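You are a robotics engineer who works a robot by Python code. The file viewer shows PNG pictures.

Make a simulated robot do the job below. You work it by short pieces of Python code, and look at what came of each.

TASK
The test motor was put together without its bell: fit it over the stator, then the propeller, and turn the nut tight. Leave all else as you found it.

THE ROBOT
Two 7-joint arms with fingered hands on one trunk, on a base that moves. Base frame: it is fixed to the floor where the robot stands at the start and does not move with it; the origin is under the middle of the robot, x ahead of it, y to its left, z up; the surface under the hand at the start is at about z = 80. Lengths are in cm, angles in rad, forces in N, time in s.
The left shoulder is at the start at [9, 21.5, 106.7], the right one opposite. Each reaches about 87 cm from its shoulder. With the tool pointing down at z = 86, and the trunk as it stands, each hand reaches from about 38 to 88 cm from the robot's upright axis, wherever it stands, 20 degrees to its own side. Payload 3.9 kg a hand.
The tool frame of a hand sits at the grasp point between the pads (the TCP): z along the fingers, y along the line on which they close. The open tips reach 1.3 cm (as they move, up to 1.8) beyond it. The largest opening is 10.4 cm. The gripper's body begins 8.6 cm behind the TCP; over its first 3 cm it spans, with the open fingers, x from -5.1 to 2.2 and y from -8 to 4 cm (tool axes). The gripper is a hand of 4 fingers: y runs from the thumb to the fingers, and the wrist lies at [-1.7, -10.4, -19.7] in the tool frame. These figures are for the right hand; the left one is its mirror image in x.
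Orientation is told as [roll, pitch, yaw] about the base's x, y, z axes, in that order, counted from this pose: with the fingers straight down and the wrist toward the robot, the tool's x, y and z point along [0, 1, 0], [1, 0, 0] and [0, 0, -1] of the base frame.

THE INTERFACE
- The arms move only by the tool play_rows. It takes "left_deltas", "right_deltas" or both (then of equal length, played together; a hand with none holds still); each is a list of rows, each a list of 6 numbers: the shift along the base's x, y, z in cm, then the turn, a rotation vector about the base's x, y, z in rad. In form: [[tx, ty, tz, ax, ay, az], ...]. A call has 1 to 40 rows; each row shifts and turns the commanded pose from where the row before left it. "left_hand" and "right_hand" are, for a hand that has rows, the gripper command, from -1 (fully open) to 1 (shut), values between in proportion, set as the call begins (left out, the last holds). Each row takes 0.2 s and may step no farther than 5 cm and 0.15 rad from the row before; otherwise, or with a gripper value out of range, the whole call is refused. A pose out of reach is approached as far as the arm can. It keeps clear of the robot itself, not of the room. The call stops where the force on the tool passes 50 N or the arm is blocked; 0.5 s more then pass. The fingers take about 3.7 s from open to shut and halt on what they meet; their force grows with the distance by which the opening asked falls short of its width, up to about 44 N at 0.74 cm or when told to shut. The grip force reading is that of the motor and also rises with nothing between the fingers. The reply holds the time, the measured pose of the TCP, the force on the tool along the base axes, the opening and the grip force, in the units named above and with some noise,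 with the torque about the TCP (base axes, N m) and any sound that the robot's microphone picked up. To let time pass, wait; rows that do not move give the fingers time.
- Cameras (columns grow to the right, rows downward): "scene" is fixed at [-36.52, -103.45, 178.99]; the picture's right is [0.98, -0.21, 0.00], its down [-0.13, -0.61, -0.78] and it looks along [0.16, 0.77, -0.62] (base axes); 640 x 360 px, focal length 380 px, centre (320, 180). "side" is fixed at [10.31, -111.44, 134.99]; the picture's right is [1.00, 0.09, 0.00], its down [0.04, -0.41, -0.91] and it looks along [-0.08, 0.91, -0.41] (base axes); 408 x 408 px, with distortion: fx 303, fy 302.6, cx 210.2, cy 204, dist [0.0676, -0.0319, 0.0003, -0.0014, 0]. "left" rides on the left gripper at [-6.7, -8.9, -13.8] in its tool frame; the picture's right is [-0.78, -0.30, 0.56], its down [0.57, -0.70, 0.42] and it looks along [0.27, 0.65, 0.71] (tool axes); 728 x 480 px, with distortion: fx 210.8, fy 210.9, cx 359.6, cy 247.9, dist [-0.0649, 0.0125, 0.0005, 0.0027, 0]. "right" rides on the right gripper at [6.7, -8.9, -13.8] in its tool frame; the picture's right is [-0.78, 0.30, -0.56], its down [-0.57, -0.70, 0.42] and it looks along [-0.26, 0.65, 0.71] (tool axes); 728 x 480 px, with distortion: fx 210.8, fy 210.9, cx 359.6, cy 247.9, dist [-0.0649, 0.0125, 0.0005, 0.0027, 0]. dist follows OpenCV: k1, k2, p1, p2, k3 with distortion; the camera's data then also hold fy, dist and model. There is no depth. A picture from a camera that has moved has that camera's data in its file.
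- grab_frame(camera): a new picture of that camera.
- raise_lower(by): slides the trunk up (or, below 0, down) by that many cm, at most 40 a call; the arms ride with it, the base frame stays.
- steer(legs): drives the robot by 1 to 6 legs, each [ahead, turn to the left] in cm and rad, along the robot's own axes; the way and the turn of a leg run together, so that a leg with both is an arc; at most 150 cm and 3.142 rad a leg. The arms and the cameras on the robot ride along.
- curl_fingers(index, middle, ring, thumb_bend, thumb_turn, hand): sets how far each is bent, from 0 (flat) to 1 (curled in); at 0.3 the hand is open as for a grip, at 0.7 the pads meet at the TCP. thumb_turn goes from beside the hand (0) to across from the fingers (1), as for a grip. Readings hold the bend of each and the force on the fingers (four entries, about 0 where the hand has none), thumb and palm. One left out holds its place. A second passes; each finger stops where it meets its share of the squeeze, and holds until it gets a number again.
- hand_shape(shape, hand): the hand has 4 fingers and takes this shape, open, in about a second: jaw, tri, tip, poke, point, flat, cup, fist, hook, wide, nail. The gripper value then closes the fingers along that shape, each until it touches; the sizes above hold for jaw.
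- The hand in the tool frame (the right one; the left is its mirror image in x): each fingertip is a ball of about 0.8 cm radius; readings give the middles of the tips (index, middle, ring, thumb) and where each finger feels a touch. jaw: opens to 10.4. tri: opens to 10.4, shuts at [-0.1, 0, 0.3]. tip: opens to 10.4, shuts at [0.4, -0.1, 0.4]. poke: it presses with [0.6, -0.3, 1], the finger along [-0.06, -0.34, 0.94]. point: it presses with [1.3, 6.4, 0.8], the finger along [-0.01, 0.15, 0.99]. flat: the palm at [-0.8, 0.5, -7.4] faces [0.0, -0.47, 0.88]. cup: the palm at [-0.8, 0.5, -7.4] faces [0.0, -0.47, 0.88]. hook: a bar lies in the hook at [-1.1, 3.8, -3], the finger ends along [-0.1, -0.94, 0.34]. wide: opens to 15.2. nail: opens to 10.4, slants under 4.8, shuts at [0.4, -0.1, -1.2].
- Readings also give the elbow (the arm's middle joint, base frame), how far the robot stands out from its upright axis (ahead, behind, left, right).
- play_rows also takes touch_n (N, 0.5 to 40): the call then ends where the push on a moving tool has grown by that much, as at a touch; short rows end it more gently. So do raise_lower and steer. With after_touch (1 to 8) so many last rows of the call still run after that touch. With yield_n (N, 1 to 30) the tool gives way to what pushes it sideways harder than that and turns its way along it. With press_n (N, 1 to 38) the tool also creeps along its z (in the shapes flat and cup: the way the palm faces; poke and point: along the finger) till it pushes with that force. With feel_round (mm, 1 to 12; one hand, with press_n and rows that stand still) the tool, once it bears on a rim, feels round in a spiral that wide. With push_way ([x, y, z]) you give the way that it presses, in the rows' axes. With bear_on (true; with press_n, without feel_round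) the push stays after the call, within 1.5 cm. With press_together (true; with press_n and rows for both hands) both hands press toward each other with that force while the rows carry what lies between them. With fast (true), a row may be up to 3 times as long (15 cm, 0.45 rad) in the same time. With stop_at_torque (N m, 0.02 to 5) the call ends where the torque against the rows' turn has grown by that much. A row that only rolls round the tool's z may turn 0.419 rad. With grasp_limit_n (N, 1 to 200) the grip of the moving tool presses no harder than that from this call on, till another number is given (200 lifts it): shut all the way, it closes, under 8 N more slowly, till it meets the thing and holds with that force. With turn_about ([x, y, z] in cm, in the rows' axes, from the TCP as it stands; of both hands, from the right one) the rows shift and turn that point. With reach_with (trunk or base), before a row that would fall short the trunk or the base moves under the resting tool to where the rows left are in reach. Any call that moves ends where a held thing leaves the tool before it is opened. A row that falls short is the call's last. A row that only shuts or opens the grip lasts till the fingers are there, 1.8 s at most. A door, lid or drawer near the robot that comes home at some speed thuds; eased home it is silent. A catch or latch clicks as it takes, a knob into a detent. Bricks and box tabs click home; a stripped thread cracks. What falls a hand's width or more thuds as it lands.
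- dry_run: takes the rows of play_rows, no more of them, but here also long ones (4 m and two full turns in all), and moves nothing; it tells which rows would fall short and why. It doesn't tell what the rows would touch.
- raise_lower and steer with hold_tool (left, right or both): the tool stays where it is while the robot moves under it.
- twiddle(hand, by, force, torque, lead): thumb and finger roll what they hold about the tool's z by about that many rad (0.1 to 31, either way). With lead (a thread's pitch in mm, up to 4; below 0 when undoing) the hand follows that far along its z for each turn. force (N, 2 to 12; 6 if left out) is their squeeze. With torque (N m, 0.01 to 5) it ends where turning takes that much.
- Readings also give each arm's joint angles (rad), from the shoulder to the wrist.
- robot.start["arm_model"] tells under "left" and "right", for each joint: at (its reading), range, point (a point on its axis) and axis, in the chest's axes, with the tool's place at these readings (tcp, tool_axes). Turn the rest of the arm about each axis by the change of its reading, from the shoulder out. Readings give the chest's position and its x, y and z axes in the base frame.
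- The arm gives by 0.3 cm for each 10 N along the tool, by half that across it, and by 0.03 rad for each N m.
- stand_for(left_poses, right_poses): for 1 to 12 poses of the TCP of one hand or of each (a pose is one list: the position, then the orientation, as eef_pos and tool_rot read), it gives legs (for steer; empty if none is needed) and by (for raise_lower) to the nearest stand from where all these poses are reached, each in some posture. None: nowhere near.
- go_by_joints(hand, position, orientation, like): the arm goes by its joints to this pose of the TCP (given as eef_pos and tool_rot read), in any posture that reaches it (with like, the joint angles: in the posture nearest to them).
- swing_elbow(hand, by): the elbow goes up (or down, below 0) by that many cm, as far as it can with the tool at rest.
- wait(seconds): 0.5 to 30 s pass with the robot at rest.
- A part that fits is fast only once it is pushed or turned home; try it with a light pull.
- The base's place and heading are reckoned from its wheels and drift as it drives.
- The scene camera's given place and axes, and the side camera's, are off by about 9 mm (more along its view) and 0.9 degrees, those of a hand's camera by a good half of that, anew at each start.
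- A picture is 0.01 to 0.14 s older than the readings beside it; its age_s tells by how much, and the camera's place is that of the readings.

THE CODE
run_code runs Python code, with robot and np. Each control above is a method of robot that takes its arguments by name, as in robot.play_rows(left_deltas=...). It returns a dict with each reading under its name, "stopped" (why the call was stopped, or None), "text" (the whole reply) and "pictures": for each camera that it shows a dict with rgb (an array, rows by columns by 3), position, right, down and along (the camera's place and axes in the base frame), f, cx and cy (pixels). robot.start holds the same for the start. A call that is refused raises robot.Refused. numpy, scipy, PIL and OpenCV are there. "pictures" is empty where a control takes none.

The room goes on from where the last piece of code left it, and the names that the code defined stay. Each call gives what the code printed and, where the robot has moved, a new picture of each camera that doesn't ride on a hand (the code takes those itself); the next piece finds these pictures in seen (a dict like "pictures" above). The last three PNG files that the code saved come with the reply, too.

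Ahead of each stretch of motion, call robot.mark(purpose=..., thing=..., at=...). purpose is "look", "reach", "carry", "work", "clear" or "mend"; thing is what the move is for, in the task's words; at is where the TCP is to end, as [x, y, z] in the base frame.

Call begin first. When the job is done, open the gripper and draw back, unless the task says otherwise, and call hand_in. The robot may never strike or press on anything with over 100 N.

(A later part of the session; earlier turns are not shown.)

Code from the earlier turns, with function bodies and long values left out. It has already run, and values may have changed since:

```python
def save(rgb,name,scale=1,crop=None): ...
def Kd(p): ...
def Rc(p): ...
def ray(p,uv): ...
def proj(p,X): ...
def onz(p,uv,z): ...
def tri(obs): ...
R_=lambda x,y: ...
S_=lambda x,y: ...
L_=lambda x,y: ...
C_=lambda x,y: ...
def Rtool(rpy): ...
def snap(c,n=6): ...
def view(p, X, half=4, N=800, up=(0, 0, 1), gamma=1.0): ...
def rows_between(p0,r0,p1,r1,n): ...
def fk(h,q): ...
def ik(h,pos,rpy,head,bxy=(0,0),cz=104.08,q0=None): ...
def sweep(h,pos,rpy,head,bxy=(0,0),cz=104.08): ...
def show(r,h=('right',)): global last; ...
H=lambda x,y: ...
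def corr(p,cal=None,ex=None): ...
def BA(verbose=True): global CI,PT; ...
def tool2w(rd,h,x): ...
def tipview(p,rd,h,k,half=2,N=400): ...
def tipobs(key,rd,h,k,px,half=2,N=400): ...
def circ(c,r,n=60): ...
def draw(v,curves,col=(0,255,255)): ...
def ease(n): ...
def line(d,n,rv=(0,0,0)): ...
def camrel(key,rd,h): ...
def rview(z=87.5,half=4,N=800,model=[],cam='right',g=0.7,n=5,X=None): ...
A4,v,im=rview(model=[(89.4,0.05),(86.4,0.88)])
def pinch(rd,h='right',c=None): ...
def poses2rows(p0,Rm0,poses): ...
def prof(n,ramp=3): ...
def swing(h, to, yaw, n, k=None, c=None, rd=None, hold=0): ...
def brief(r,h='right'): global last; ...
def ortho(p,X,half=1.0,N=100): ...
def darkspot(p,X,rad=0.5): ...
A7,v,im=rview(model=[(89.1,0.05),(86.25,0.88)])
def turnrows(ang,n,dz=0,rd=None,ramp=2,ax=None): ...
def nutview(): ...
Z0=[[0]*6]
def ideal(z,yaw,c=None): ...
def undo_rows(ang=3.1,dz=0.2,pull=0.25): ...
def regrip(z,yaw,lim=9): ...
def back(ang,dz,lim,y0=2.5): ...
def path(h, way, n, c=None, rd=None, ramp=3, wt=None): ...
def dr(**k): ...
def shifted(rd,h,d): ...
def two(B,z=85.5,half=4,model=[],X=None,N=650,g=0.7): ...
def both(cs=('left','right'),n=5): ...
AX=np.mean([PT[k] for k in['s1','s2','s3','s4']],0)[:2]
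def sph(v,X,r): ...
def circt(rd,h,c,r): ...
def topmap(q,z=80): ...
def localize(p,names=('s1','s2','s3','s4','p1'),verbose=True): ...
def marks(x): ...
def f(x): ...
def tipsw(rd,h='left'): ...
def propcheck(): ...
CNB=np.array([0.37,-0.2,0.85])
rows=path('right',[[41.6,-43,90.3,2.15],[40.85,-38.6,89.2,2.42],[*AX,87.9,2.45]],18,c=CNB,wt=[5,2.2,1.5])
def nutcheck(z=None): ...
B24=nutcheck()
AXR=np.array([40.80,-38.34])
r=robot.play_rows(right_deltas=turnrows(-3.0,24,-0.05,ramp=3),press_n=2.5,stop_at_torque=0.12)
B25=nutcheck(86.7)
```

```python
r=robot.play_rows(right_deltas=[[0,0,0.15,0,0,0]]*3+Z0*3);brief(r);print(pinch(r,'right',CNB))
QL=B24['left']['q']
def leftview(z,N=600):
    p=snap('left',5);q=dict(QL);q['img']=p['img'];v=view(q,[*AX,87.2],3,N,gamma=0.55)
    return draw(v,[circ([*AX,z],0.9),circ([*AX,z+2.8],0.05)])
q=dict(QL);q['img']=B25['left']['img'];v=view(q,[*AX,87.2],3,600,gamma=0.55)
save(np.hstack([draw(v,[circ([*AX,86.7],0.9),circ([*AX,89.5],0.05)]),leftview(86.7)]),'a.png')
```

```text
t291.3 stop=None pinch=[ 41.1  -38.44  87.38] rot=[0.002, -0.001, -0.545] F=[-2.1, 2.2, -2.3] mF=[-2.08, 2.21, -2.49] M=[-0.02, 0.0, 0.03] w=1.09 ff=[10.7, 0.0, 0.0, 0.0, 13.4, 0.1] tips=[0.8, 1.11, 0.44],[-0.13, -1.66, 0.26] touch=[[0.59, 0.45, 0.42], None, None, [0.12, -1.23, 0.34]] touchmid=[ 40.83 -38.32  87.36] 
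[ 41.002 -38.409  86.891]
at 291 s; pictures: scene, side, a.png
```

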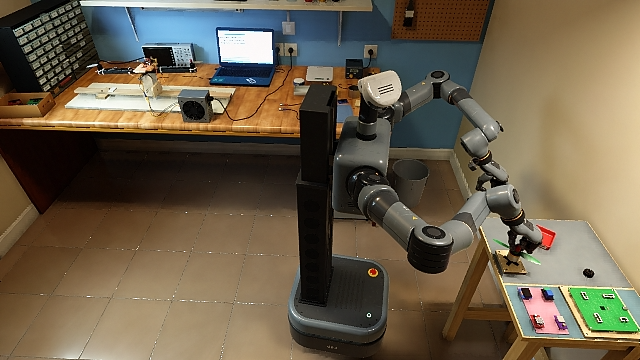

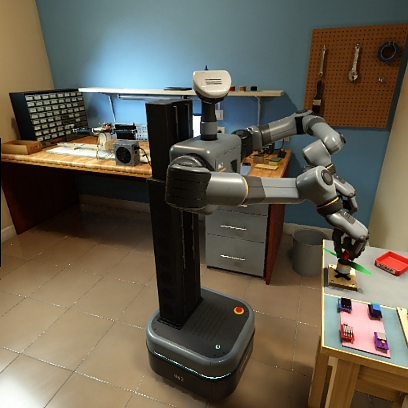

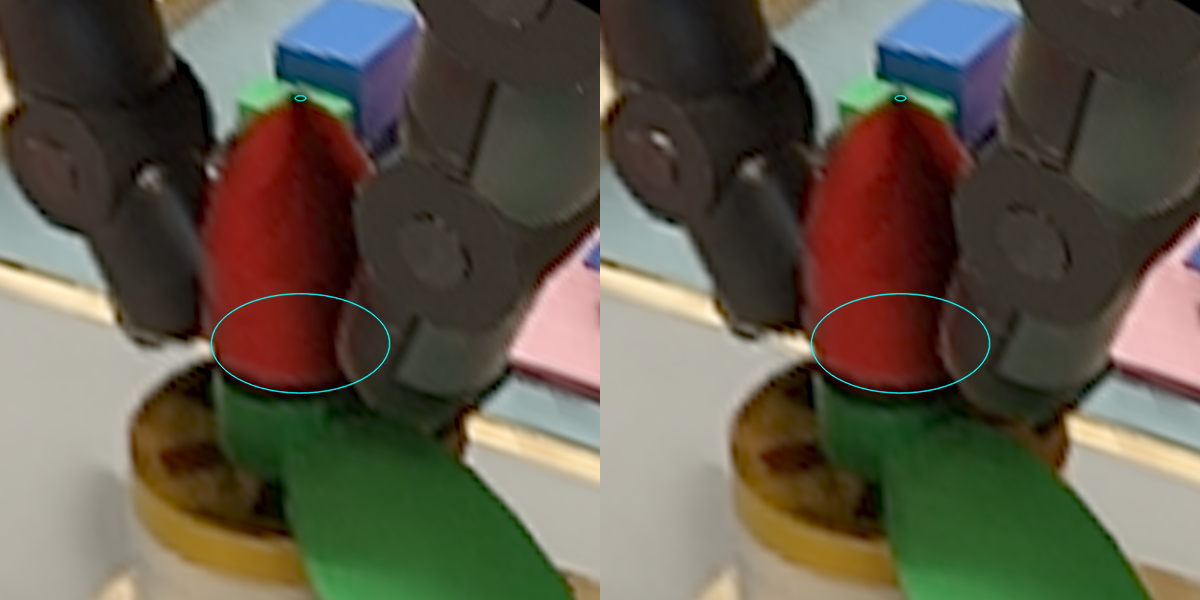

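```python
CN=np.array([0.35,-0.18,0.36]);Y1=2.5;Y0=-0.55
def rewind(z,y1=Y1,lim=12):
    r=robot.play_rows(right_deltas=Z0,right_hand=0.45);globals()['last']=r
    im=leftview(86.7)
    n=int(np.ceil(abs(y1-r['right_tool_rot'][2])/0.147))+3
    r=robot.play_rows(right_deltas=swing('right',[*AXR,z],y1,n,k=3,c=CN));brief(r)
    err=np.r_[AXR,z]-pinch(r,'right',CN);print('   err',err)
    assert r['stopped'] is None and np.linalg.norm(err)<0.55
    cr=np.where(np.abs(err)>0.1,err*0.6,0)
    r=robot.play_rows(right_deltas=[list(cr)+[0,0,0]]+Z0*5,right_hand=1,grasp_limit_n=lim);brief(r)
    return im
def tighten():
    r=robot.play_rows(right_deltas=turnrows(Y0-Y1,24,-0.12,ramp=3,rd=ideal(87,Y1)),stop_at_torque=0.08);brief(r);return r
im1=rewind(87.7);r=tighten();NT=2
save(np.hstack([im1,leftview(86.7)]),'a.png')
```

```text
t298.3 stop=None pinch=[ 40.67 -38.2   87.86] rot=[-0.005, -0.002, 2.499] F=[0.2, -0.5, -0.7] mF=None M=[-0.04, -0.03, -0.02] w=2.69 ff=[0.0, 0.0, 0.1, 0.1, 0.0, 0.0] tips=[0.93, 2.1, 0.39],[0.1, -2.29, 0.33] touch=None 
   err [ 0.045 -0.124 -0.158]
t299.9 stop=None pinch=[ 40.53 -38.38  87.7 ] rot=[-0.005, 0.0, 2.499] F=[1.8, -0.5, -0.4] mF=[0.85, -0.6, 0.06] M=[-0.06, 0.02, -0.02] w=1.23 ff=[4.8, 0.0, 0.0, 0.1, 6.8, 0.0] tips=[0.79, 1.2, 0.44],[-0.11, -1.55, 0.25] touch=[[0.56, 0.71, 0.42], None, None, [0.15, -1.12, 0.26]] touchmid=[ 40.63 -38.42  87.72] 
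t305.2 stop=None pinch=[ 41.01 -38.29  87.7 ] rot=[0.001, -0.002, -0.555] F=[0.5, 1.7, -0.2] mF=None M=[0.0, 0.03, 0.03] w=1.11 ff=[10.1, 0.0, 0.0, 0.0, 10.0, 0.0] tips=[0.74, 1.12, 0.42],[-0.11, -1.55, 0.25] touch=[[0.61, 0.83, 0.44], None, None, [0.2, -1.04, 0.21]] touchmid=[ 41.01 -38.27  87.74]
at 305 s; pictures: scene, side, a.png
```

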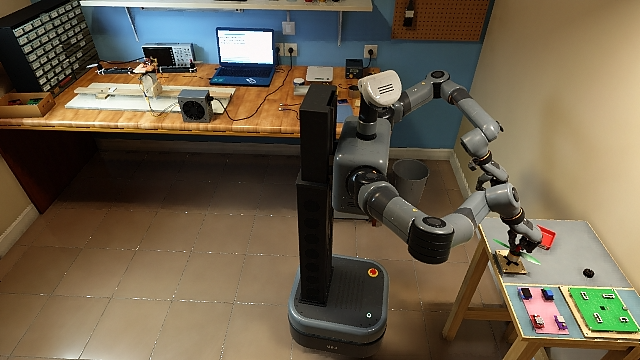

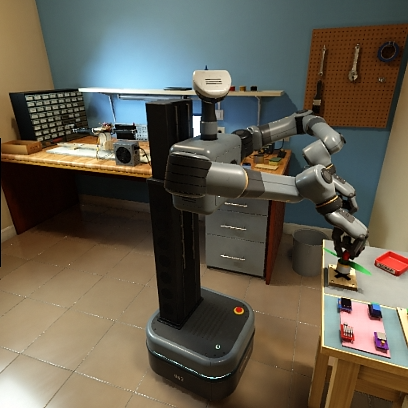

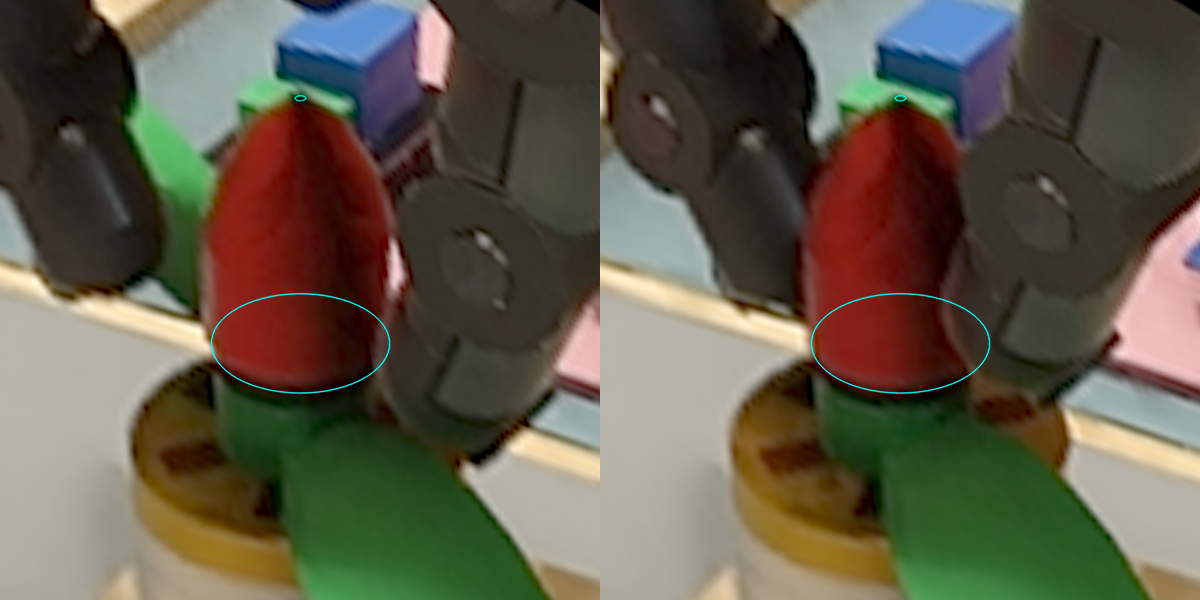

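```python
def nutz(im):
    a=im.astype(float);red=(a[...,0]-a[...,1])
    tops=[]
    for x in list(range(262,285,4))+list(range(310,335,4)):
        c=red[60:200,x];i=np.argmax(c>15);tops.append(60+i)
    return round(float(np.mean(tops)),1)
print(nutz(im1),nutz(leftview(86.7)))
ims=[]
for i in range(4):
    rewind(87.6-0.05*(NT-1));r=tighten();NT+=1
    ims.append(leftview(86.7));print('stroke',NT,'top px',nutz(ims[-1]),r['right_joint angles'])
    if r['stopped']:break
save(np.hstack(ims[-2:]),'a.png')
```

```text
108.8 113.2
t311.7 stop=None pinch=[ 40.84 -38.25  87.58] rot=[-0.007, 0.001, 2.494] F=[0.6, 0.2, 0.4] mF=None M=[0.06, 0.0, 0.0] w=2.67 ff=[0.1, 0.0, 0.0, 0.0, 0.0, 0.0] tips=[0.84, 2.07, 0.51],[-0.02, -2.36, 0.26] touch=None 
   err [-0.124 -0.074 -0.028]
t313.9 stop=None pinch=[ 40.77 -38.29  87.51] rot=[-0.007, 0.001, 2.492] F=[-0.5, -0.8, 0.3] mF=[-0.06, -0.54, -0.12] M=[-0.02, 0.01, 0.01] w=1.17 ff=[7.5, 0.0, 0.0, 0.0, 7.8, 0.0] tips=[0.72, 1.12, 0.39],[-0.03, -1.66, 0.3] touch=[[0.53, 0.63, 0.47], None, None, [0.22, -1.09, 0.35]] touchmid=[ 40.88 -38.36  87.46] 
t319.1 stop=None pinch=[ 40.9  -38.23  87.48] rot=[0.001, -0.002, -0.556] F=[-1.4, -0.2, 3.0] mF=None M=[0.03, -0.04, 0.02] w=1.08 ff=[12.2, 0.0, 0.1, 0.0, 12.2, 0.1] tips=[0.8, 1.18, 0.42],[-0.09, -1.62, 0.27] touch=[[0.62, 0.71, 0.37], None, None, [0.22, -0.94, 0.26]] touchmid=[ 40.9  -38.19  87.53] 
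stroke 3 top px 117.9 [1.691, 1.438, -1.724, 2.267, 1.025, -1.11, 1.525]
t325.7 stop=None pinch=[ 40.67 -38.25  87.61] rot=[-0.006, 0.004, 2.501] F=[-0.3, -0.1, 0.7] mF=None M=[-0.02, 0.0, -0.01] w=2.84 ff=[0.0, 0.0, 0.0, 0.0, 0.1, 0.1] tips=[0.93, 2.16, 0.36],[0.0, -2.26, 0.37] touch=None 
   err [ 0.042 -0.073 -0.109]
t327.9 stop=None pinch=[ 40.68 -38.28  87.59] rot=[-0.001, 0.002, 2.496] F=[-0.9, 0.4, -0.5] mF=[-1.05, 0.07, 0.14] M=[0.03, 0.0, -0.01] w=1.52 ff=[5.4, 0.0, 0.0, 0.1, 4.8, 0.1] tips=[0.75, 1.1, 0.35],[-0.13, -1.86, 0.19] touch=[[0.52, 0.69, 0.36], None, None, [0.21, -1.14, 0.22]] touchmid=[ 40.79 -38.34  87.66] 
t333.0 stop=None pinch=[ 40.86 -38.36  87.33] rot=[0.002, -0.007, -0.552] F=[1.4, -2.7, 3.7] mF=None M=[-0.01, -0.05, -0.03] w=1.11 ff=[13.3, 0.0, 0.0, 0.0, 11.1, 0.0] tips=[0.81, 1.09, 0.38],[0.03, -1.58, 0.27] touch=[[0.66, 0.63, 0.38], None, None, [0.06, -0.91, 0.33]] touchmid=[ 40.81 -38.36  87.33] 
stroke 4 top px 119.5 [1.712, 1.442, -1.749, 2.271, 1.021, -1.098, 1.529]
t340.6 stop=None pinch=[ 40.68 -38.22  87.52] rot=[-0.007, 0.009, 2.497] F=[-0.2, 0.1, 0.1] mF=None M=[0.01, -0.02, 0.0] w=2.84 ff=[0.1, 0.1, 0.0, 0.0, 0.1, 0.0] tips=[0.93, 2.12, 0.37],[0.12, -2.3, 0.31] touch=None 
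   err [ 0.032 -0.102 -0.069]
t342.9 stop=None pinch=[ 40.67 -38.24  87.48] rot=[-0.005, 0.007, 2.492] F=[-0.4, -1.4, 0.1] mF=[-0.46, -0.37, 0.25] M=[0.0, 0.0, -0.03] w=1.31 ff=[7.5, 0.0, 0.0, 0.0, 7.7, 0.0] tips=[0.78, 1.02, 0.45],[-0.08, -1.85, 0.26] touch=[[0.57, 0.51, 0.36], None, None, [0.09, -1.13, 0.2]] touchmid=[ 40.87 -38.32  87.56] 
t348.0 stop=None pinch=[ 40.94 -38.28  87.37] rot=[0.002, 0.01, -0.551] F=[2.4, -0.5, 0.5] mF=None M=[0.01, -0.03, 0.02] w=1.19 ff=[12.8, 0.0, 0.0, 0.0, 10.9, 0.1] tips=[0.81, 1.04, 0.38],[0.02, -1.66, 0.22] touch=[[0.6, 0.69, 0.4], None, None, [0.18, -1.06, 0.26]] touchmid=[ 40.86 -38.24  87.4 ] 
stroke 5 top px 123.2 [1.726, 1.435, -1.759, 2.26, 1.044, -1.091, 1.517]
t354.6 stop=None pinch=[ 40.7  -38.29  87.37] rot=[-0.005, -0.003, 2.499] F=[0.3, -0.5, 0.2] mF=None M=[0.01, 0.0, 0.03] w=3.11 ff=[0.0, 0.0, 0.1, 0.0, 0.0, 0.1] tips=[0.95, 2.18, 0.47],[-0.05, -2.33, 0.28] touch=None 
   err [ 0.015 -0.034  0.032]
t357.1 stop=None pinch=[ 40.67 -38.28  87.35] rot=[-0.004, -0.002, 2.497] F=[0.0, 0.8, 0.4] mF=[-0.27, -0.07, 0.22] M=[-0.02, -0.02, 0.02] w=1.71 ff=[4.0, 0.1, 0.1, 0.0, 3.2, 0.1] tips=[0.79, 1.17, 0.43],[0.03, -1.82, 0.15] touch=[[0.5, 0.77, 0.26], None, None, [0.16, -1.16, 0.15]] touchmid=[ 40.78 -38.29  87.5 ] 
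t362.4 stop=None pinch=[ 40.95 -38.42  87.3 ] rot=[0.005, -0.003, -0.553] F=[-1.2, 2.0, -0.3] mF=None M=[0.0, 0.03, 0.01] w=1.71 ff=[4.1, 0.0, 0.0, 0.1, 4.5, 0.0] tips=[0.79, 1.21, 0.36],[0.03, -1.82, 0.15] touch=[[0.6, 0.61, 0.28], None, None, [0.25, -1.2, 0.21]] touchmid=[ 40.8  -38.29  87.42] 
stroke 6 top px 128.3 [1.752, 1.436, -1.796, 2.265, 1.028, -1.079, 1.536]
at 362 s; pictures: scene, side, a.png
```

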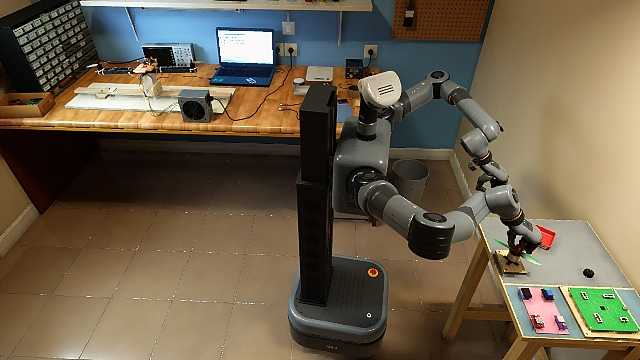

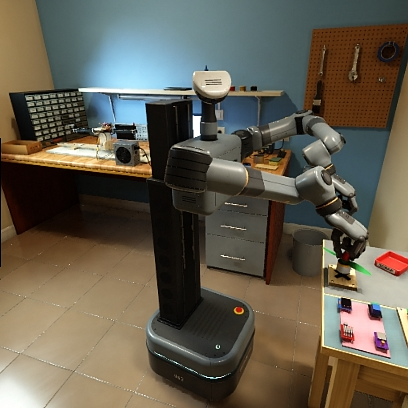

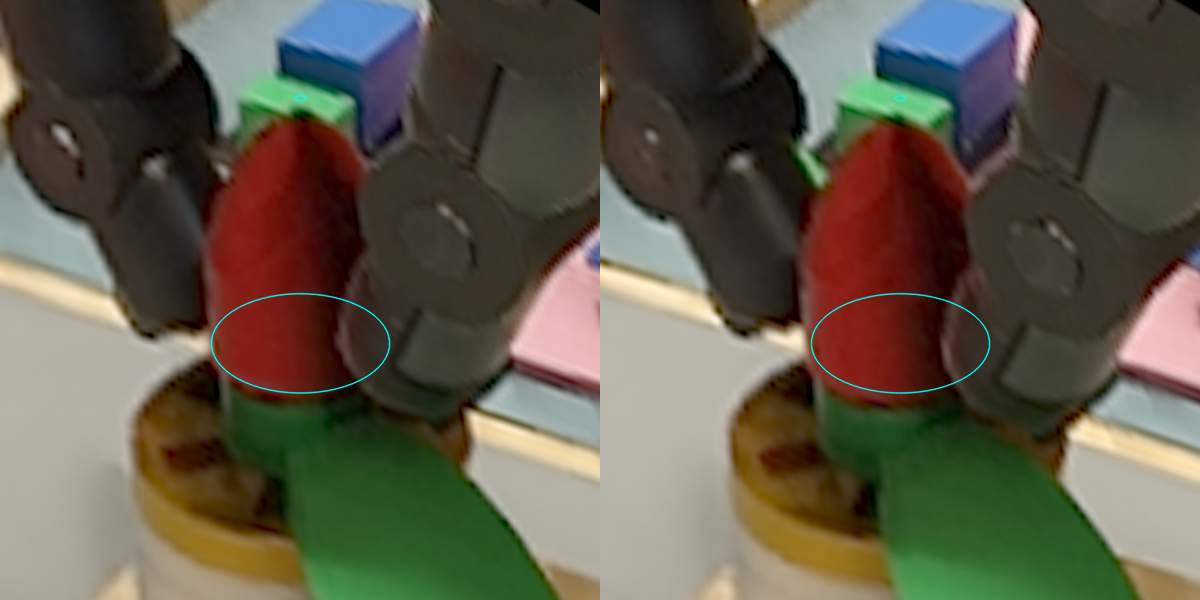

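```python
def tighten():
    r=robot.play_rows(right_deltas=turnrows(Y0-Y1,24,-0.06,ramp=3,rd=ideal(87,Y1)),stop_at_torque=0.08);brief(r);return r
ims=[]
for i in range(3):
    rewind(87.36,lim=16);r=tighten();NT+=1
    ims.append(leftview(86.3));print('stroke',NT,'top px',nutz(ims[-1]))
    if r['stopped'] or r['right_moment'][2]>0.07:break
save(np.hstack(ims[-2:]),'a.png')
```

```text
t369.2 stop=None pinch=[ 40.72 -38.28  87.43] rot=[-0.008, -0.002, 2.494] F=[-0.1, -0.1, 1.0] mF=None M=[0.01, 0.01, -0.01] w=2.56 ff=[0.2, 0.0, 0.0, 0.0, 0.6, 0.0] tips=[0.91, 1.95, 0.42],[0.0, -2.21, 0.27] touch=[[0.47, 2.21, 1.31], None, None, [0.16, -2.59, 1.29]] touchmid=[ 40.84 -38.27  86.49] 
   err [-0.004 -0.045 -0.067]
t371.3 stop=None pinch=[ 40.62 -38.3   87.24] rot=[-0.009, -0.003, 2.49] F=[-0.9, -2.8, 0.5] mF=[0.0, -0.88, 0.51] M=[0.01, 0.04, 0.02] w=1.17 ff=[14.2, 0.0, 0.0, 0.0, 14.5, 0.0] tips=[0.78, 1.1, 0.44],[-0.14, -1.61, 0.3] touch=[[0.48, 0.74, 0.38], None, None, [0.05, -1.08, 0.18]] touchmid=[ 40.76 -38.24  87.32] 
t376.4 stop=None pinch=[ 40.82 -38.33  87.24] rot=[-0.001, -0.002, -0.552] F=[2.6, -1.6, 0.1] mF=None M=[-0.03, -0.03, 0.02] w=1.15 ff=[16.6, 0.0, 0.1, 0.0, 14.5, 0.0] tips=[0.78, 1.1, 0.44],[-0.09, -1.62, 0.27] touch=[[0.63, 0.66, 0.42], None, None, [0.22, -1.1, 0.18]] touchmid=[ 40.74 -38.23  87.3 ] 
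stroke 7 top px 130.5
t383.0 stop=None pinch=[ 40.74 -38.14  87.35] rot=[-0.004, 0.004, 2.503] F=[0.1, 0.4, 1.2] mF=None M=[-0.04, 0.06, 0.0] w=2.92 ff=[0.2, 0.1, 0.1, 0.0, 0.2, 0.0] tips=[0.88, 2.12, 0.37],[0.02, -2.37, 0.32] touch=[[0.58, 2.19, 1.26], None, None, None] 
   err [-0.028 -0.182  0.011]
t384.6 stop=None pinch=[ 40.74 -38.34  87.36] rot=[-0.002, 0.004, 2.501] F=[0.4, -1.0, 0.3] mF=[0.0, -0.16, 0.37] M=[0.01, 0.01, 0.02] w=1.45 ff=[6.2, 0.1, 0.0, 0.0, 6.3, 0.0] tips=[0.76, 1.34, 0.39],[-0.06, -1.58, 0.28] touch=[[0.45, 0.84, 0.37], None, None, [0.19, -1.01, 0.28]] touchmid=[ 40.77 -38.28  87.39] 
t389.7 stop=None pinch=[ 40.82 -38.36  87.29] rot=[0.006, 0.002, -0.547] F=[-3.7, 1.7, 0.2] mF=None M=[0.0, 0.04, 0.04] w=1.3 ff=[11.9, 0.1, 0.0, 0.1, 16.5, 0.1] tips=[0.8, 1.14, 0.36],[-0.06, -1.58, 0.28] touch=[[0.44, 0.62, 0.4], None, None, [0.17, -1.09, 0.18]] touchmid=[ 40.66 -38.37  87.36] 
stroke 8 top px 138.1
t397.1 stop=None pinch=[ 40.85 -38.35  87.34] rot=[-0.005, 0.004, 2.501] F=[-0.2, -1.2, -0.2] mF=None M=[-0.01, 0.01, 0.03] w=2.97 ff=[0.1, 0.0, 0.0, 0.0, 0.1, 0.0] tips=[0.98, 2.1, 0.39],[0.04, -2.23, 0.32] touch=None 
   err [-0.137  0.028  0.021]
t399.7 stop=None pinch=[ 40.75 -38.28  87.39] rot=[-0.003, 0.006, 2.499] F=[-0.6, -1.5, 0.1] mF=[0.21, -1.29, -0.01] M=[0.0, 0.01, 0.01] w=1.48 ff=[8.9, 0.0, 0.0, 0.0, 9.9, 0.0] tips=[0.81, 1.2, 0.45],[-0.04, -1.61, 0.36] touch=[[0.45, 0.72, 0.3], None, None, [0.21, -1.09, 0.26]] touchmid=[ 40.85 -38.29  87.47] 
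t403.1 stop=stopped in row 14 (right hand): the torque grew by the amount asked; the commanded pose is now the measured one pinch=[ 40.83 -38.26  87.25] rot=[-0.003, 0.003, 0.83] F=[-1.0, 0.0, 0.8] mF=None M=[-0.01, -0.02, 0.13] w=1.48 ff=[16.0, 0.0, 0.0, 0.1, 16.1, 0.0] tips=[0.78, 1.13, 0.32],[-0.08, -1.49, 0.2] touch=[[0.61, 0.74, 0.33], None, None, [0.14, -0.95, 0.16]] touchmid=[ 40.84 -38.28  87.36] {'stopped in row 14 (right hand)': 'the torque grew by the amount asked; the commanded pose is now the measured one'}
stroke 9 top px 136.0
at 403 s; pictures: scene, side, a.png
```

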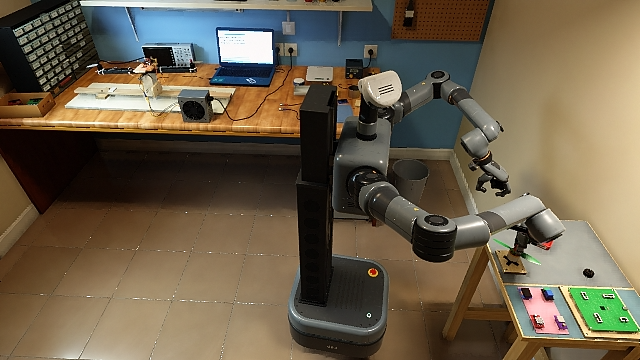

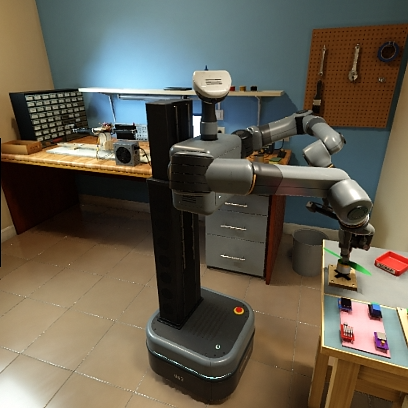

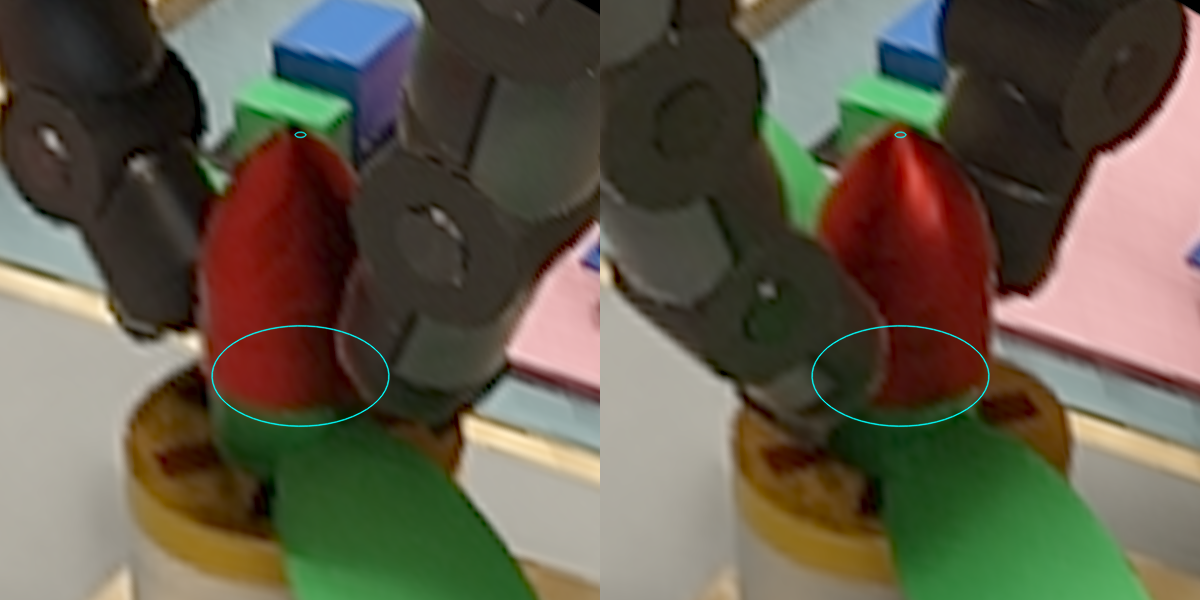

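```python
r=robot.play_rows(right_deltas=Z0*3,right_hand=1,grasp_limit_n=28);brief(r)
m0=r['right_moment'][2]
r=robot.play_rows(right_deltas=turnrows(-0.35,8,0,ramp=1),stop_at_torque=max(0.05,0.29-m0));brief(r)
save(np.hstack([leftview(86.3),nutview()[1]]),'a.png')
```

```text
t403.8 stop=None pinch=[ 40.82 -38.23  87.23] rot=[-0.001, 0.002, 0.831] F=[-1.0, -0.3, -0.2] mF=[-1.04, 0.1, 0.1] M=[0.05, 0.0, 0.07] w=1.24 ff=[26.3, 0.0, 0.0, 0.1, 27.1, 0.0] tips=[0.78, 1.13, 0.32],[-0.21, -1.4, 0.17] touch=[[0.53, 0.67, 0.35], None, None, [0.02, -1.06, 0.14]] touchmid=[ 40.85 -38.38  87.35] 
t406.5 stop=None pinch=[ 40.84 -38.06  87.31] rot=[0.004, 0.004, 0.491] F=[-1.4, 0.0, 0.3] mF=None M=[0.08, -0.03, 0.28] w=1.11 ff=[32.6, 0.2, 0.0, 0.1, 33.1, 0.1] tips=[0.78, 1.13, 0.32],[-0.28, -1.44, 0.16] touch=[[0.54, 0.64, 0.29], None, None, [0.03, -0.92, 0.22]] touchmid=[ 40.85 -38.17  87.42] 
['s2', 's4', 'p1'] [-0.026 -0.027  0.047 -0.    -0.    -0.001] [ 0.   0.  -0.1 -0.2  0.   0.2]
at 407 s; pictures: scene, side, a.png
```

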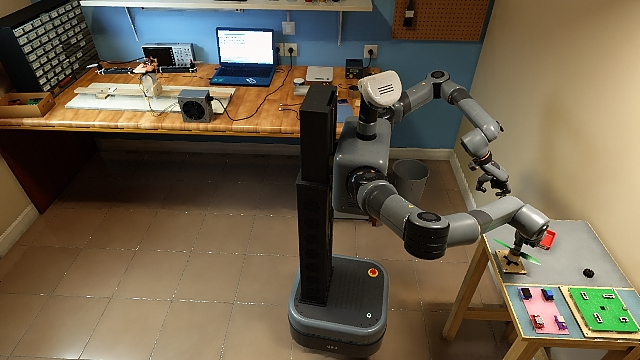

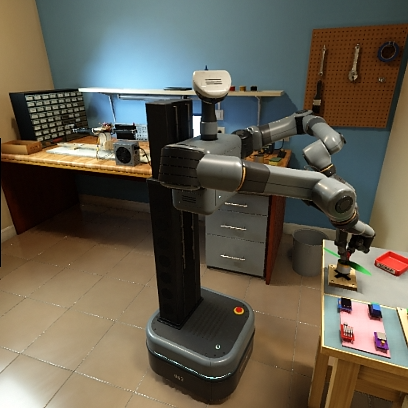

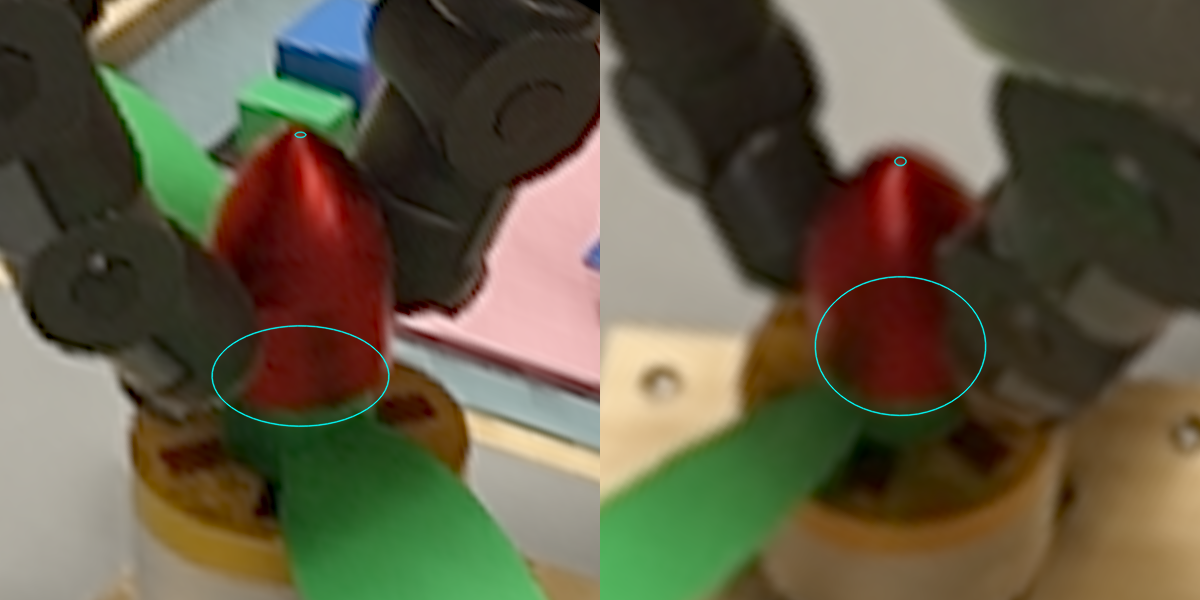

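```python
r=robot.play_rows(right_deltas=turnrows(-0.16,5,0,ramp=1),stop_at_torque=0.06);brief(r)
PN=snap('right',8);PN['rd']=last
out=[]
for p in(A4,A7,PN):
    q=localize(p);v=view(q,[*AX,87],2.5,500,gamma=0.6)
    out.append(draw(v,[circ([*AX,z],rr) for z,rr in[(89.1,0.05),(86.35,0.88)]]))
save(np.hstack(out),'a.png');print(nutz(leftview(86.3)));print([l for l in r['text'].split('\n') if 'sound' in l or 'heard' in l])
```

```text
t407.8 stop=None pinch=[ 40.93 -38.92  87.43] rot=[-0.001, 0.001, 0.325] F=[4.7, -8.1, -0.9] mF=None M=[0.03, -0.06, 0.17] w=1.1 ff=[24.5, 0.0, 0.1, 0.0, 28.2, 0.0] tips=[0.78, 1.13, 0.32],[0.1, -1.33, 0.25] touch=[[0.78, 0.68, 0.25], None, None, [0.51, -0.98, 0.17]] touchmid=[ 40.8  -38.7   87.58] 
['s1', 's2'] [-0.022 -0.036  0.029 -0.     0.    -0.   ] [-0.  -0.   0.1  0.1]
['s1', 's2'] [-0.038 -0.046  0.018 -0.     0.    -0.   ] [0. 0. 0. 0.]
['s2', 's3', 's4'] [-0.078 -0.074  0.065 -0.001  0.    -0.   ] [ 0.   0.   0.3  1.5 -0.2 -0.3]
138.8
[]
at 408 s; pictures: scene, side, a.png
```

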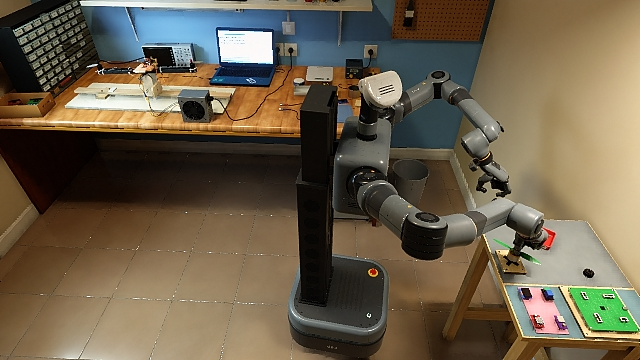

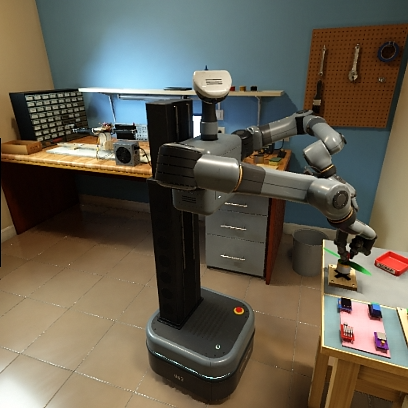

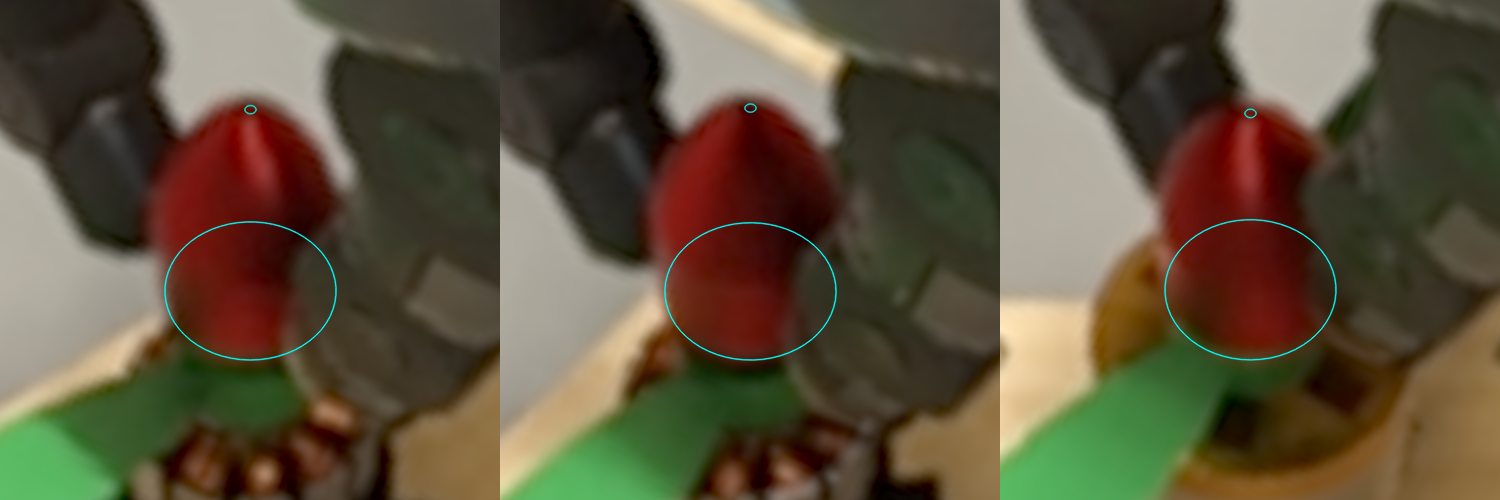

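```python
robot.mark(purpose='mend',thing='nut',at=[41.05,-38.55,87.35])
r=robot.play_rows(right_deltas=Z0,right_hand=0.48);brief(r)
CT=np.array([0.32,-0.18,0.36])
r=robot.play_rows(right_deltas=swing('right',[40.82,-38.32,87.0],0.42,4,c=CT));brief(r);print(pinch(r,'right',CT))
PN=snap('right',8);PN['rd']=last;q=localize(PN)
v=view(q,[*AX,87],4,600,gamma=0.6)
save(np.hstack([draw(v,[circ([*AX,z],rr) for z,rr in[(89.1,0.05),(86.35,0.88)]]),leftview(86.35)]),'a.png')
```

```text
t410.9 stop=None pinch=[ 41.02 -38.91  87.26] rot=[0.001, 0.004, 0.317] F=[0.6, -0.5, 0.3] mF=[2.0, -2.76, -0.63] M=[-0.03, -0.01, -0.05] w=2.66 ff=[0.1, 0.0, 0.0, 0.0, 0.0, 0.0] tips=[0.93, 2.05, 0.43],[-0.01, -2.27, 0.36] touch=None 
t412.1 stop=None pinch=[ 40.67 -37.5   87.26] rot=[-0.003, 0.006, 0.424] F=[0.0, 0.6, 0.6] mF=None M=[0.02, 0.03, -0.03] w=2.65 ff=[0.0, 0.0, 0.1, 0.1, 0.0, 0.0] tips=[0.93, 2.05, 0.43],[0.02, -2.16, 0.27] touch=None 
[ 40.623 -37.594  87.26 ]
['s2', 's4', 'p1'] [ 0.023  0.001  0.043 -0.    -0.001  0.   ] [-0.   0.   0.  -0.1  0.  -0. ]
at 412 s; pictures: scene, side, a.png
```

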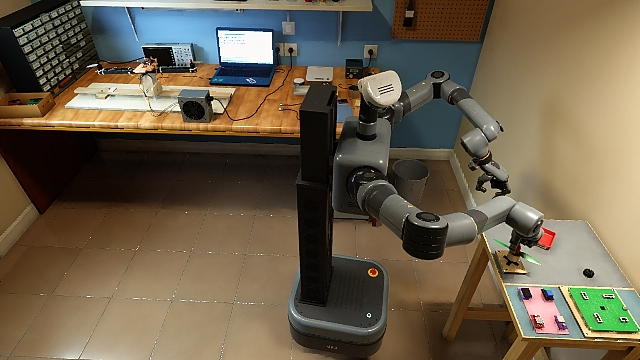

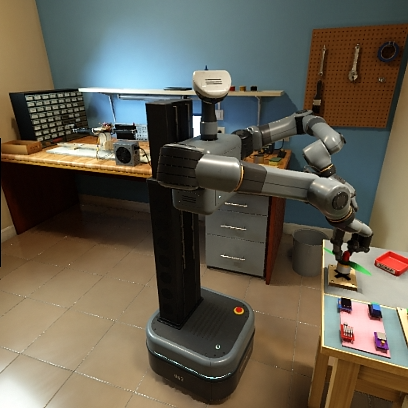

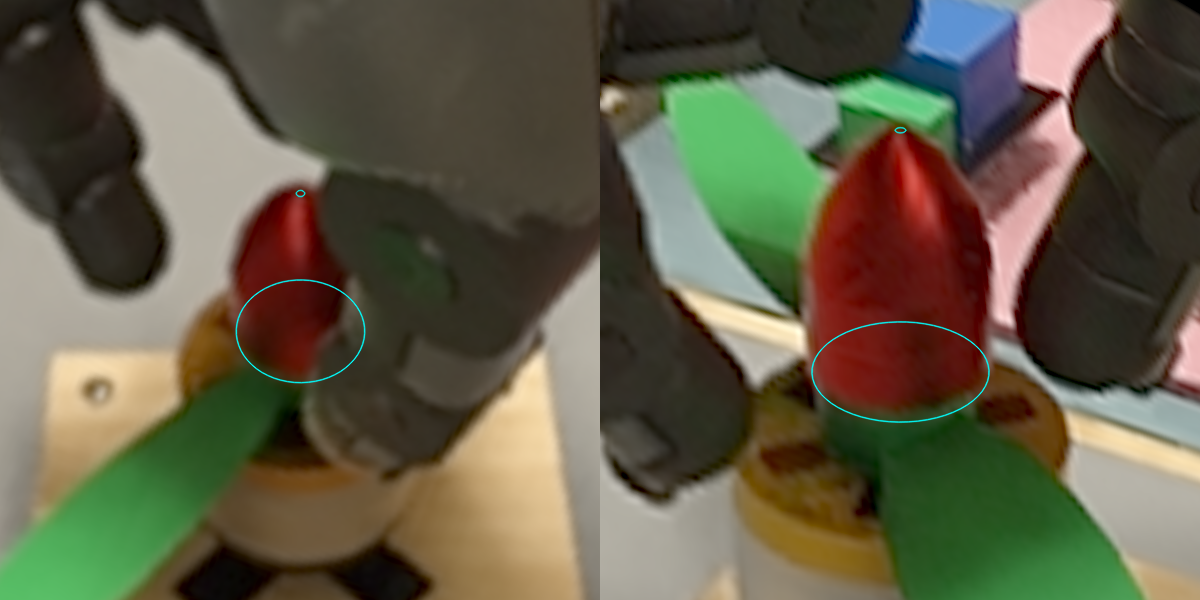

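```python
r=robot.play_rows(right_deltas=line([0.16,-0.62,-0.24],3)+Z0);brief(r);err=np.array([40.82,-38.32,87.0])-pinch(r,'right',CT);print(err)
if np.abs(err).max()<0.15:
    r=robot.play_rows(right_deltas=Z0*7,right_hand=1,grasp_limit_n=32);brief(r)
PN=snap('right',8);PN['rd']=last;q=localize(PN)
v=view(q,[*AX,87],4,600,gamma=0.6)
save(np.hstack([draw(v,[circ([*AX,z],rr) for z,rr in[(89.1,0.05),(86.35,0.88)]]),leftview(86.35)]),'a.png')
```

```text
t413.3 stop=None pinch=[ 40.85 -38.14  86.91] rot=[-0.002, 0.006, 0.424] F=[-0.4, 0.3, 0.2] mF=None M=[-0.02, 0.0, -0.01] w=2.65 ff=[0.0, 0.1, 0.0, 0.0, 0.0, 0.0] tips=[0.93, 2.05, 0.43],[0.02, -2.16, 0.27] touch=None 
[ 0.017 -0.086  0.09 ]
t415.6 stop=None pinch=[ 40.44 -37.88  86.84] rot=[0.001, 0.004, 0.421] F=[-8.7, 5.8, 0.1] mF=[-4.75, 3.13, 0.02] M=[0.02, 0.01, -0.11] w=0.94 ff=[28.7, 0.0, 0.0, 0.1, 30.9, 0.0] tips=[0.9, 0.84, 0.29],[-0.12, -1.38, 0.11] touch=[[0.56, 0.57, 0.32], None, None, [-0.31, -0.83, 0.22]] touchmid=[ 40.52 -38.13  86.93] 
['s2', 's4', 'p1'] [-0.015  0.016  0.026  0.    -0.    -0.   ] [ 0.   0.  -0.  -0.1  0.   0.1]
at 416 s; pictures: scene, side, a.png
```

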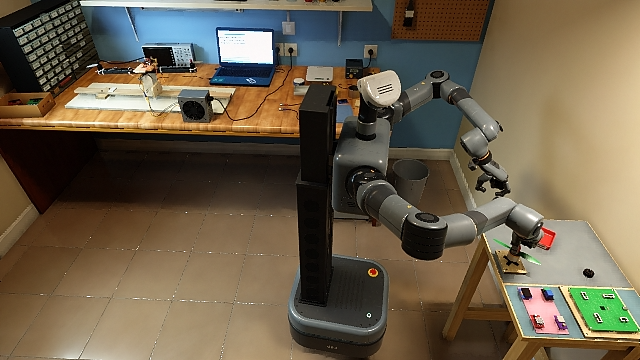

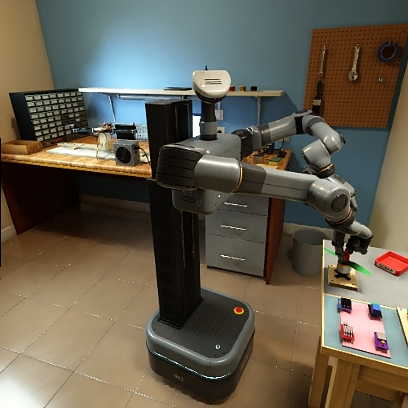

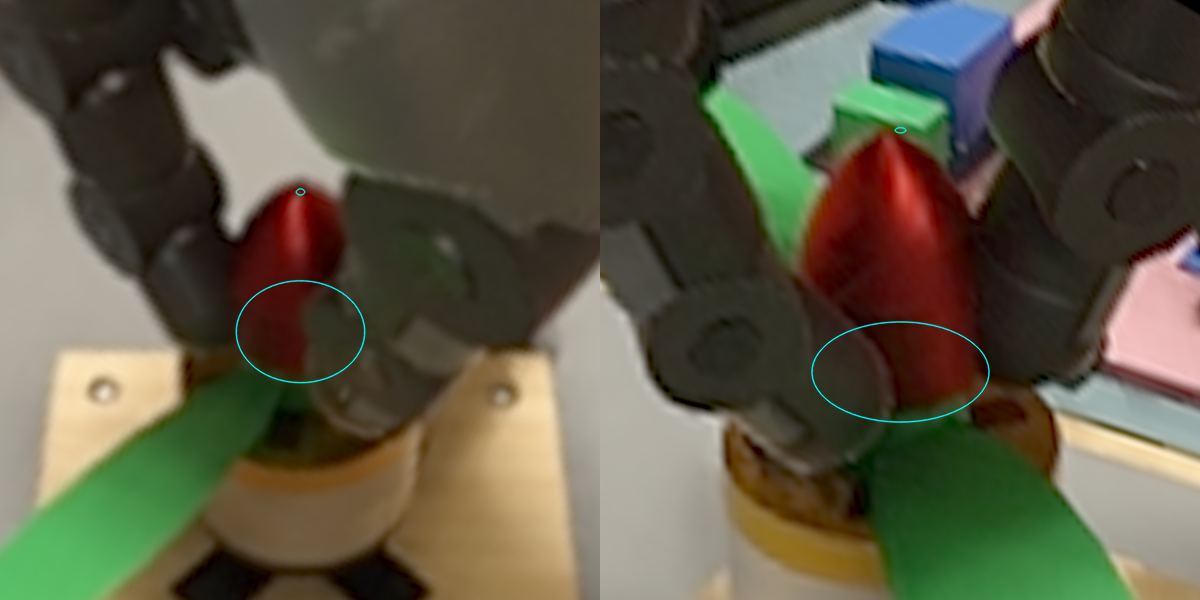

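```python
r=robot.play_rows(right_deltas=Z0*2+[[0.05,-0.06,0.03,0,0,0]]*2+Z0*2,right_hand=1,grasp_limit_n=5);brief(r)
```

```text
t416.9 stop=None pinch=[ 40.8 -38.   87. ] rot=[0.0, 0.003, 0.426] F=[-4.3, 4.6, 0.0] mF=[-5.21, 4.05, 0.15] M=[0.01, 0.04, 0.05] w=1.33 ff=[6.5, 0.1, 0.0, 0.0, 5.4, 0.2] tips=[0.84, 1.13, 0.38],[0.16, -1.65, 0.31] touch=[[0.39, 0.65, 0.39], None, None, [0.11, -1.13, 0.32]] touchmid=[ 40.73 -38.18  87.01]
at 417 s; pictures: scene, side
```

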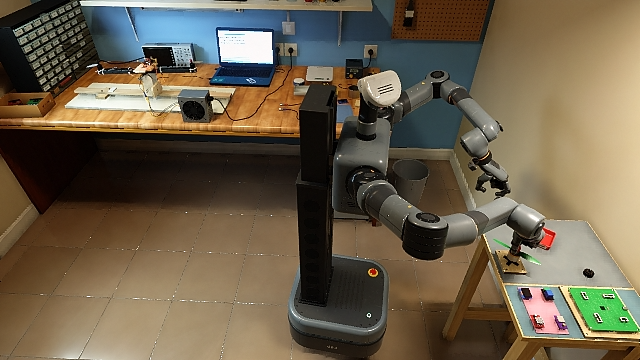

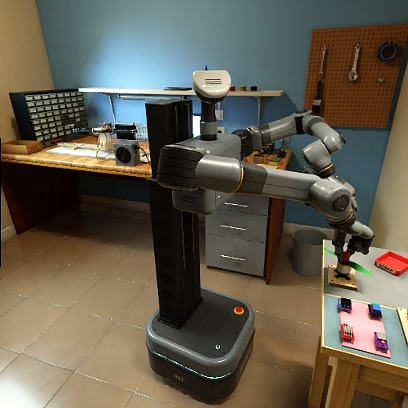

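```python
r=robot.play_rows(right_deltas=Z0*3,right_hand=0.56);brief(r)
err=np.array([40.84,-38.29])-pinch(r)[:2];print(err)
PN=snap('right',6);PN['rd']=last;q=localize(PN)
v=view(q,[*AX,87],4,600,gamma=0.6)
save(np.hstack([draw(v,[circ([*AX,z],rr) for z,rr in[(89.1,0.05),(86.35,0.88)]]),leftview(86.35)]),'a.png')
if np.abs(err).max()<0.13:
    r=robot.play_rows(right_deltas=Z0*7,right_hand=1,grasp_limit_n=14);brief(r)
```

```text
t419.8 stop=None pinch=[ 40.58 -38.06  86.76] rot=[0.0, 0.003, 0.426] F=[-0.7, -0.9, -0.5] mF=[-0.5, 0.27, 0.15] M=[0.0, 0.01, 0.0] w=2.25 ff=[0.1, 0.0, 0.0, 0.1, 0.1, 0.1] tips=[0.8, 1.73, 0.42],[0.01, -1.98, 0.23] touch=None 
[ 0.263 -0.233]
['s2', 's4', 'p1'] [ 0.026 -0.058  0.013 -0.    -0.    -0.   ] [ 0.1  0.   0.1 -0.1 -0.1  0.1]
at 420 s; pictures: scene, side, a.png
```

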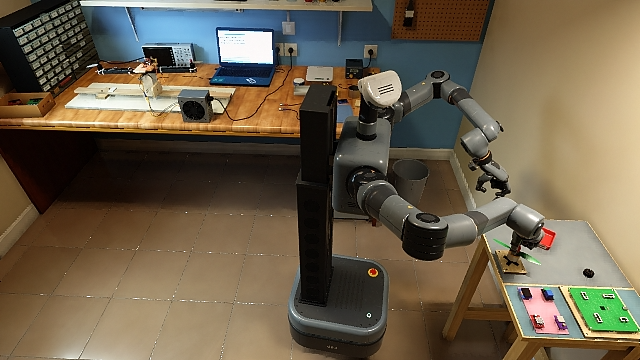

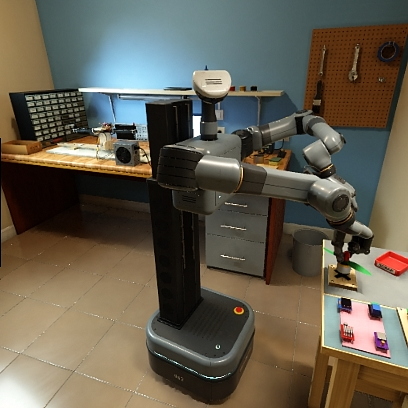

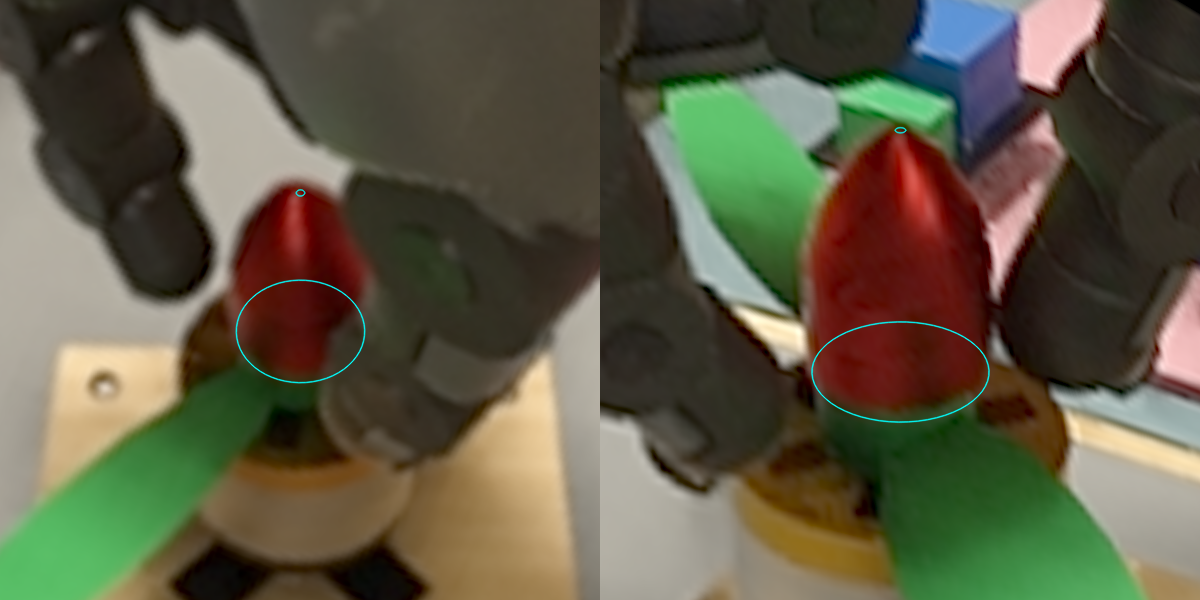

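```python
r=robot.play_rows(right_deltas=[[0.0,-0.04,0.04,0,0,0]]*2+Z0);brief(r)
err=np.array([40.86,-38.29])-pinch(r)[:2];print(err)
if np.abs(err).max()<0.13:
    r=robot.play_rows(right_deltas=Z0*7,right_hand=1,grasp_limit_n=14);brief(r)
```

```text
t420.5 stop=None pinch=[ 41.08 -38.31  86.96] rot=[0.0, 0.003, 0.426] F=[-0.6, -0.5, -0.4] mF=None M=[-0.01, -0.03, 0.0] w=2.25 ff=[0.0, 0.0, 0.1, 0.1, 0.3, 0.0] tips=[0.8, 1.73, 0.42],[0.01, -1.98, 0.23] touch=None 
[-0.217  0.017]
at 421 s; pictures: scene, side
```

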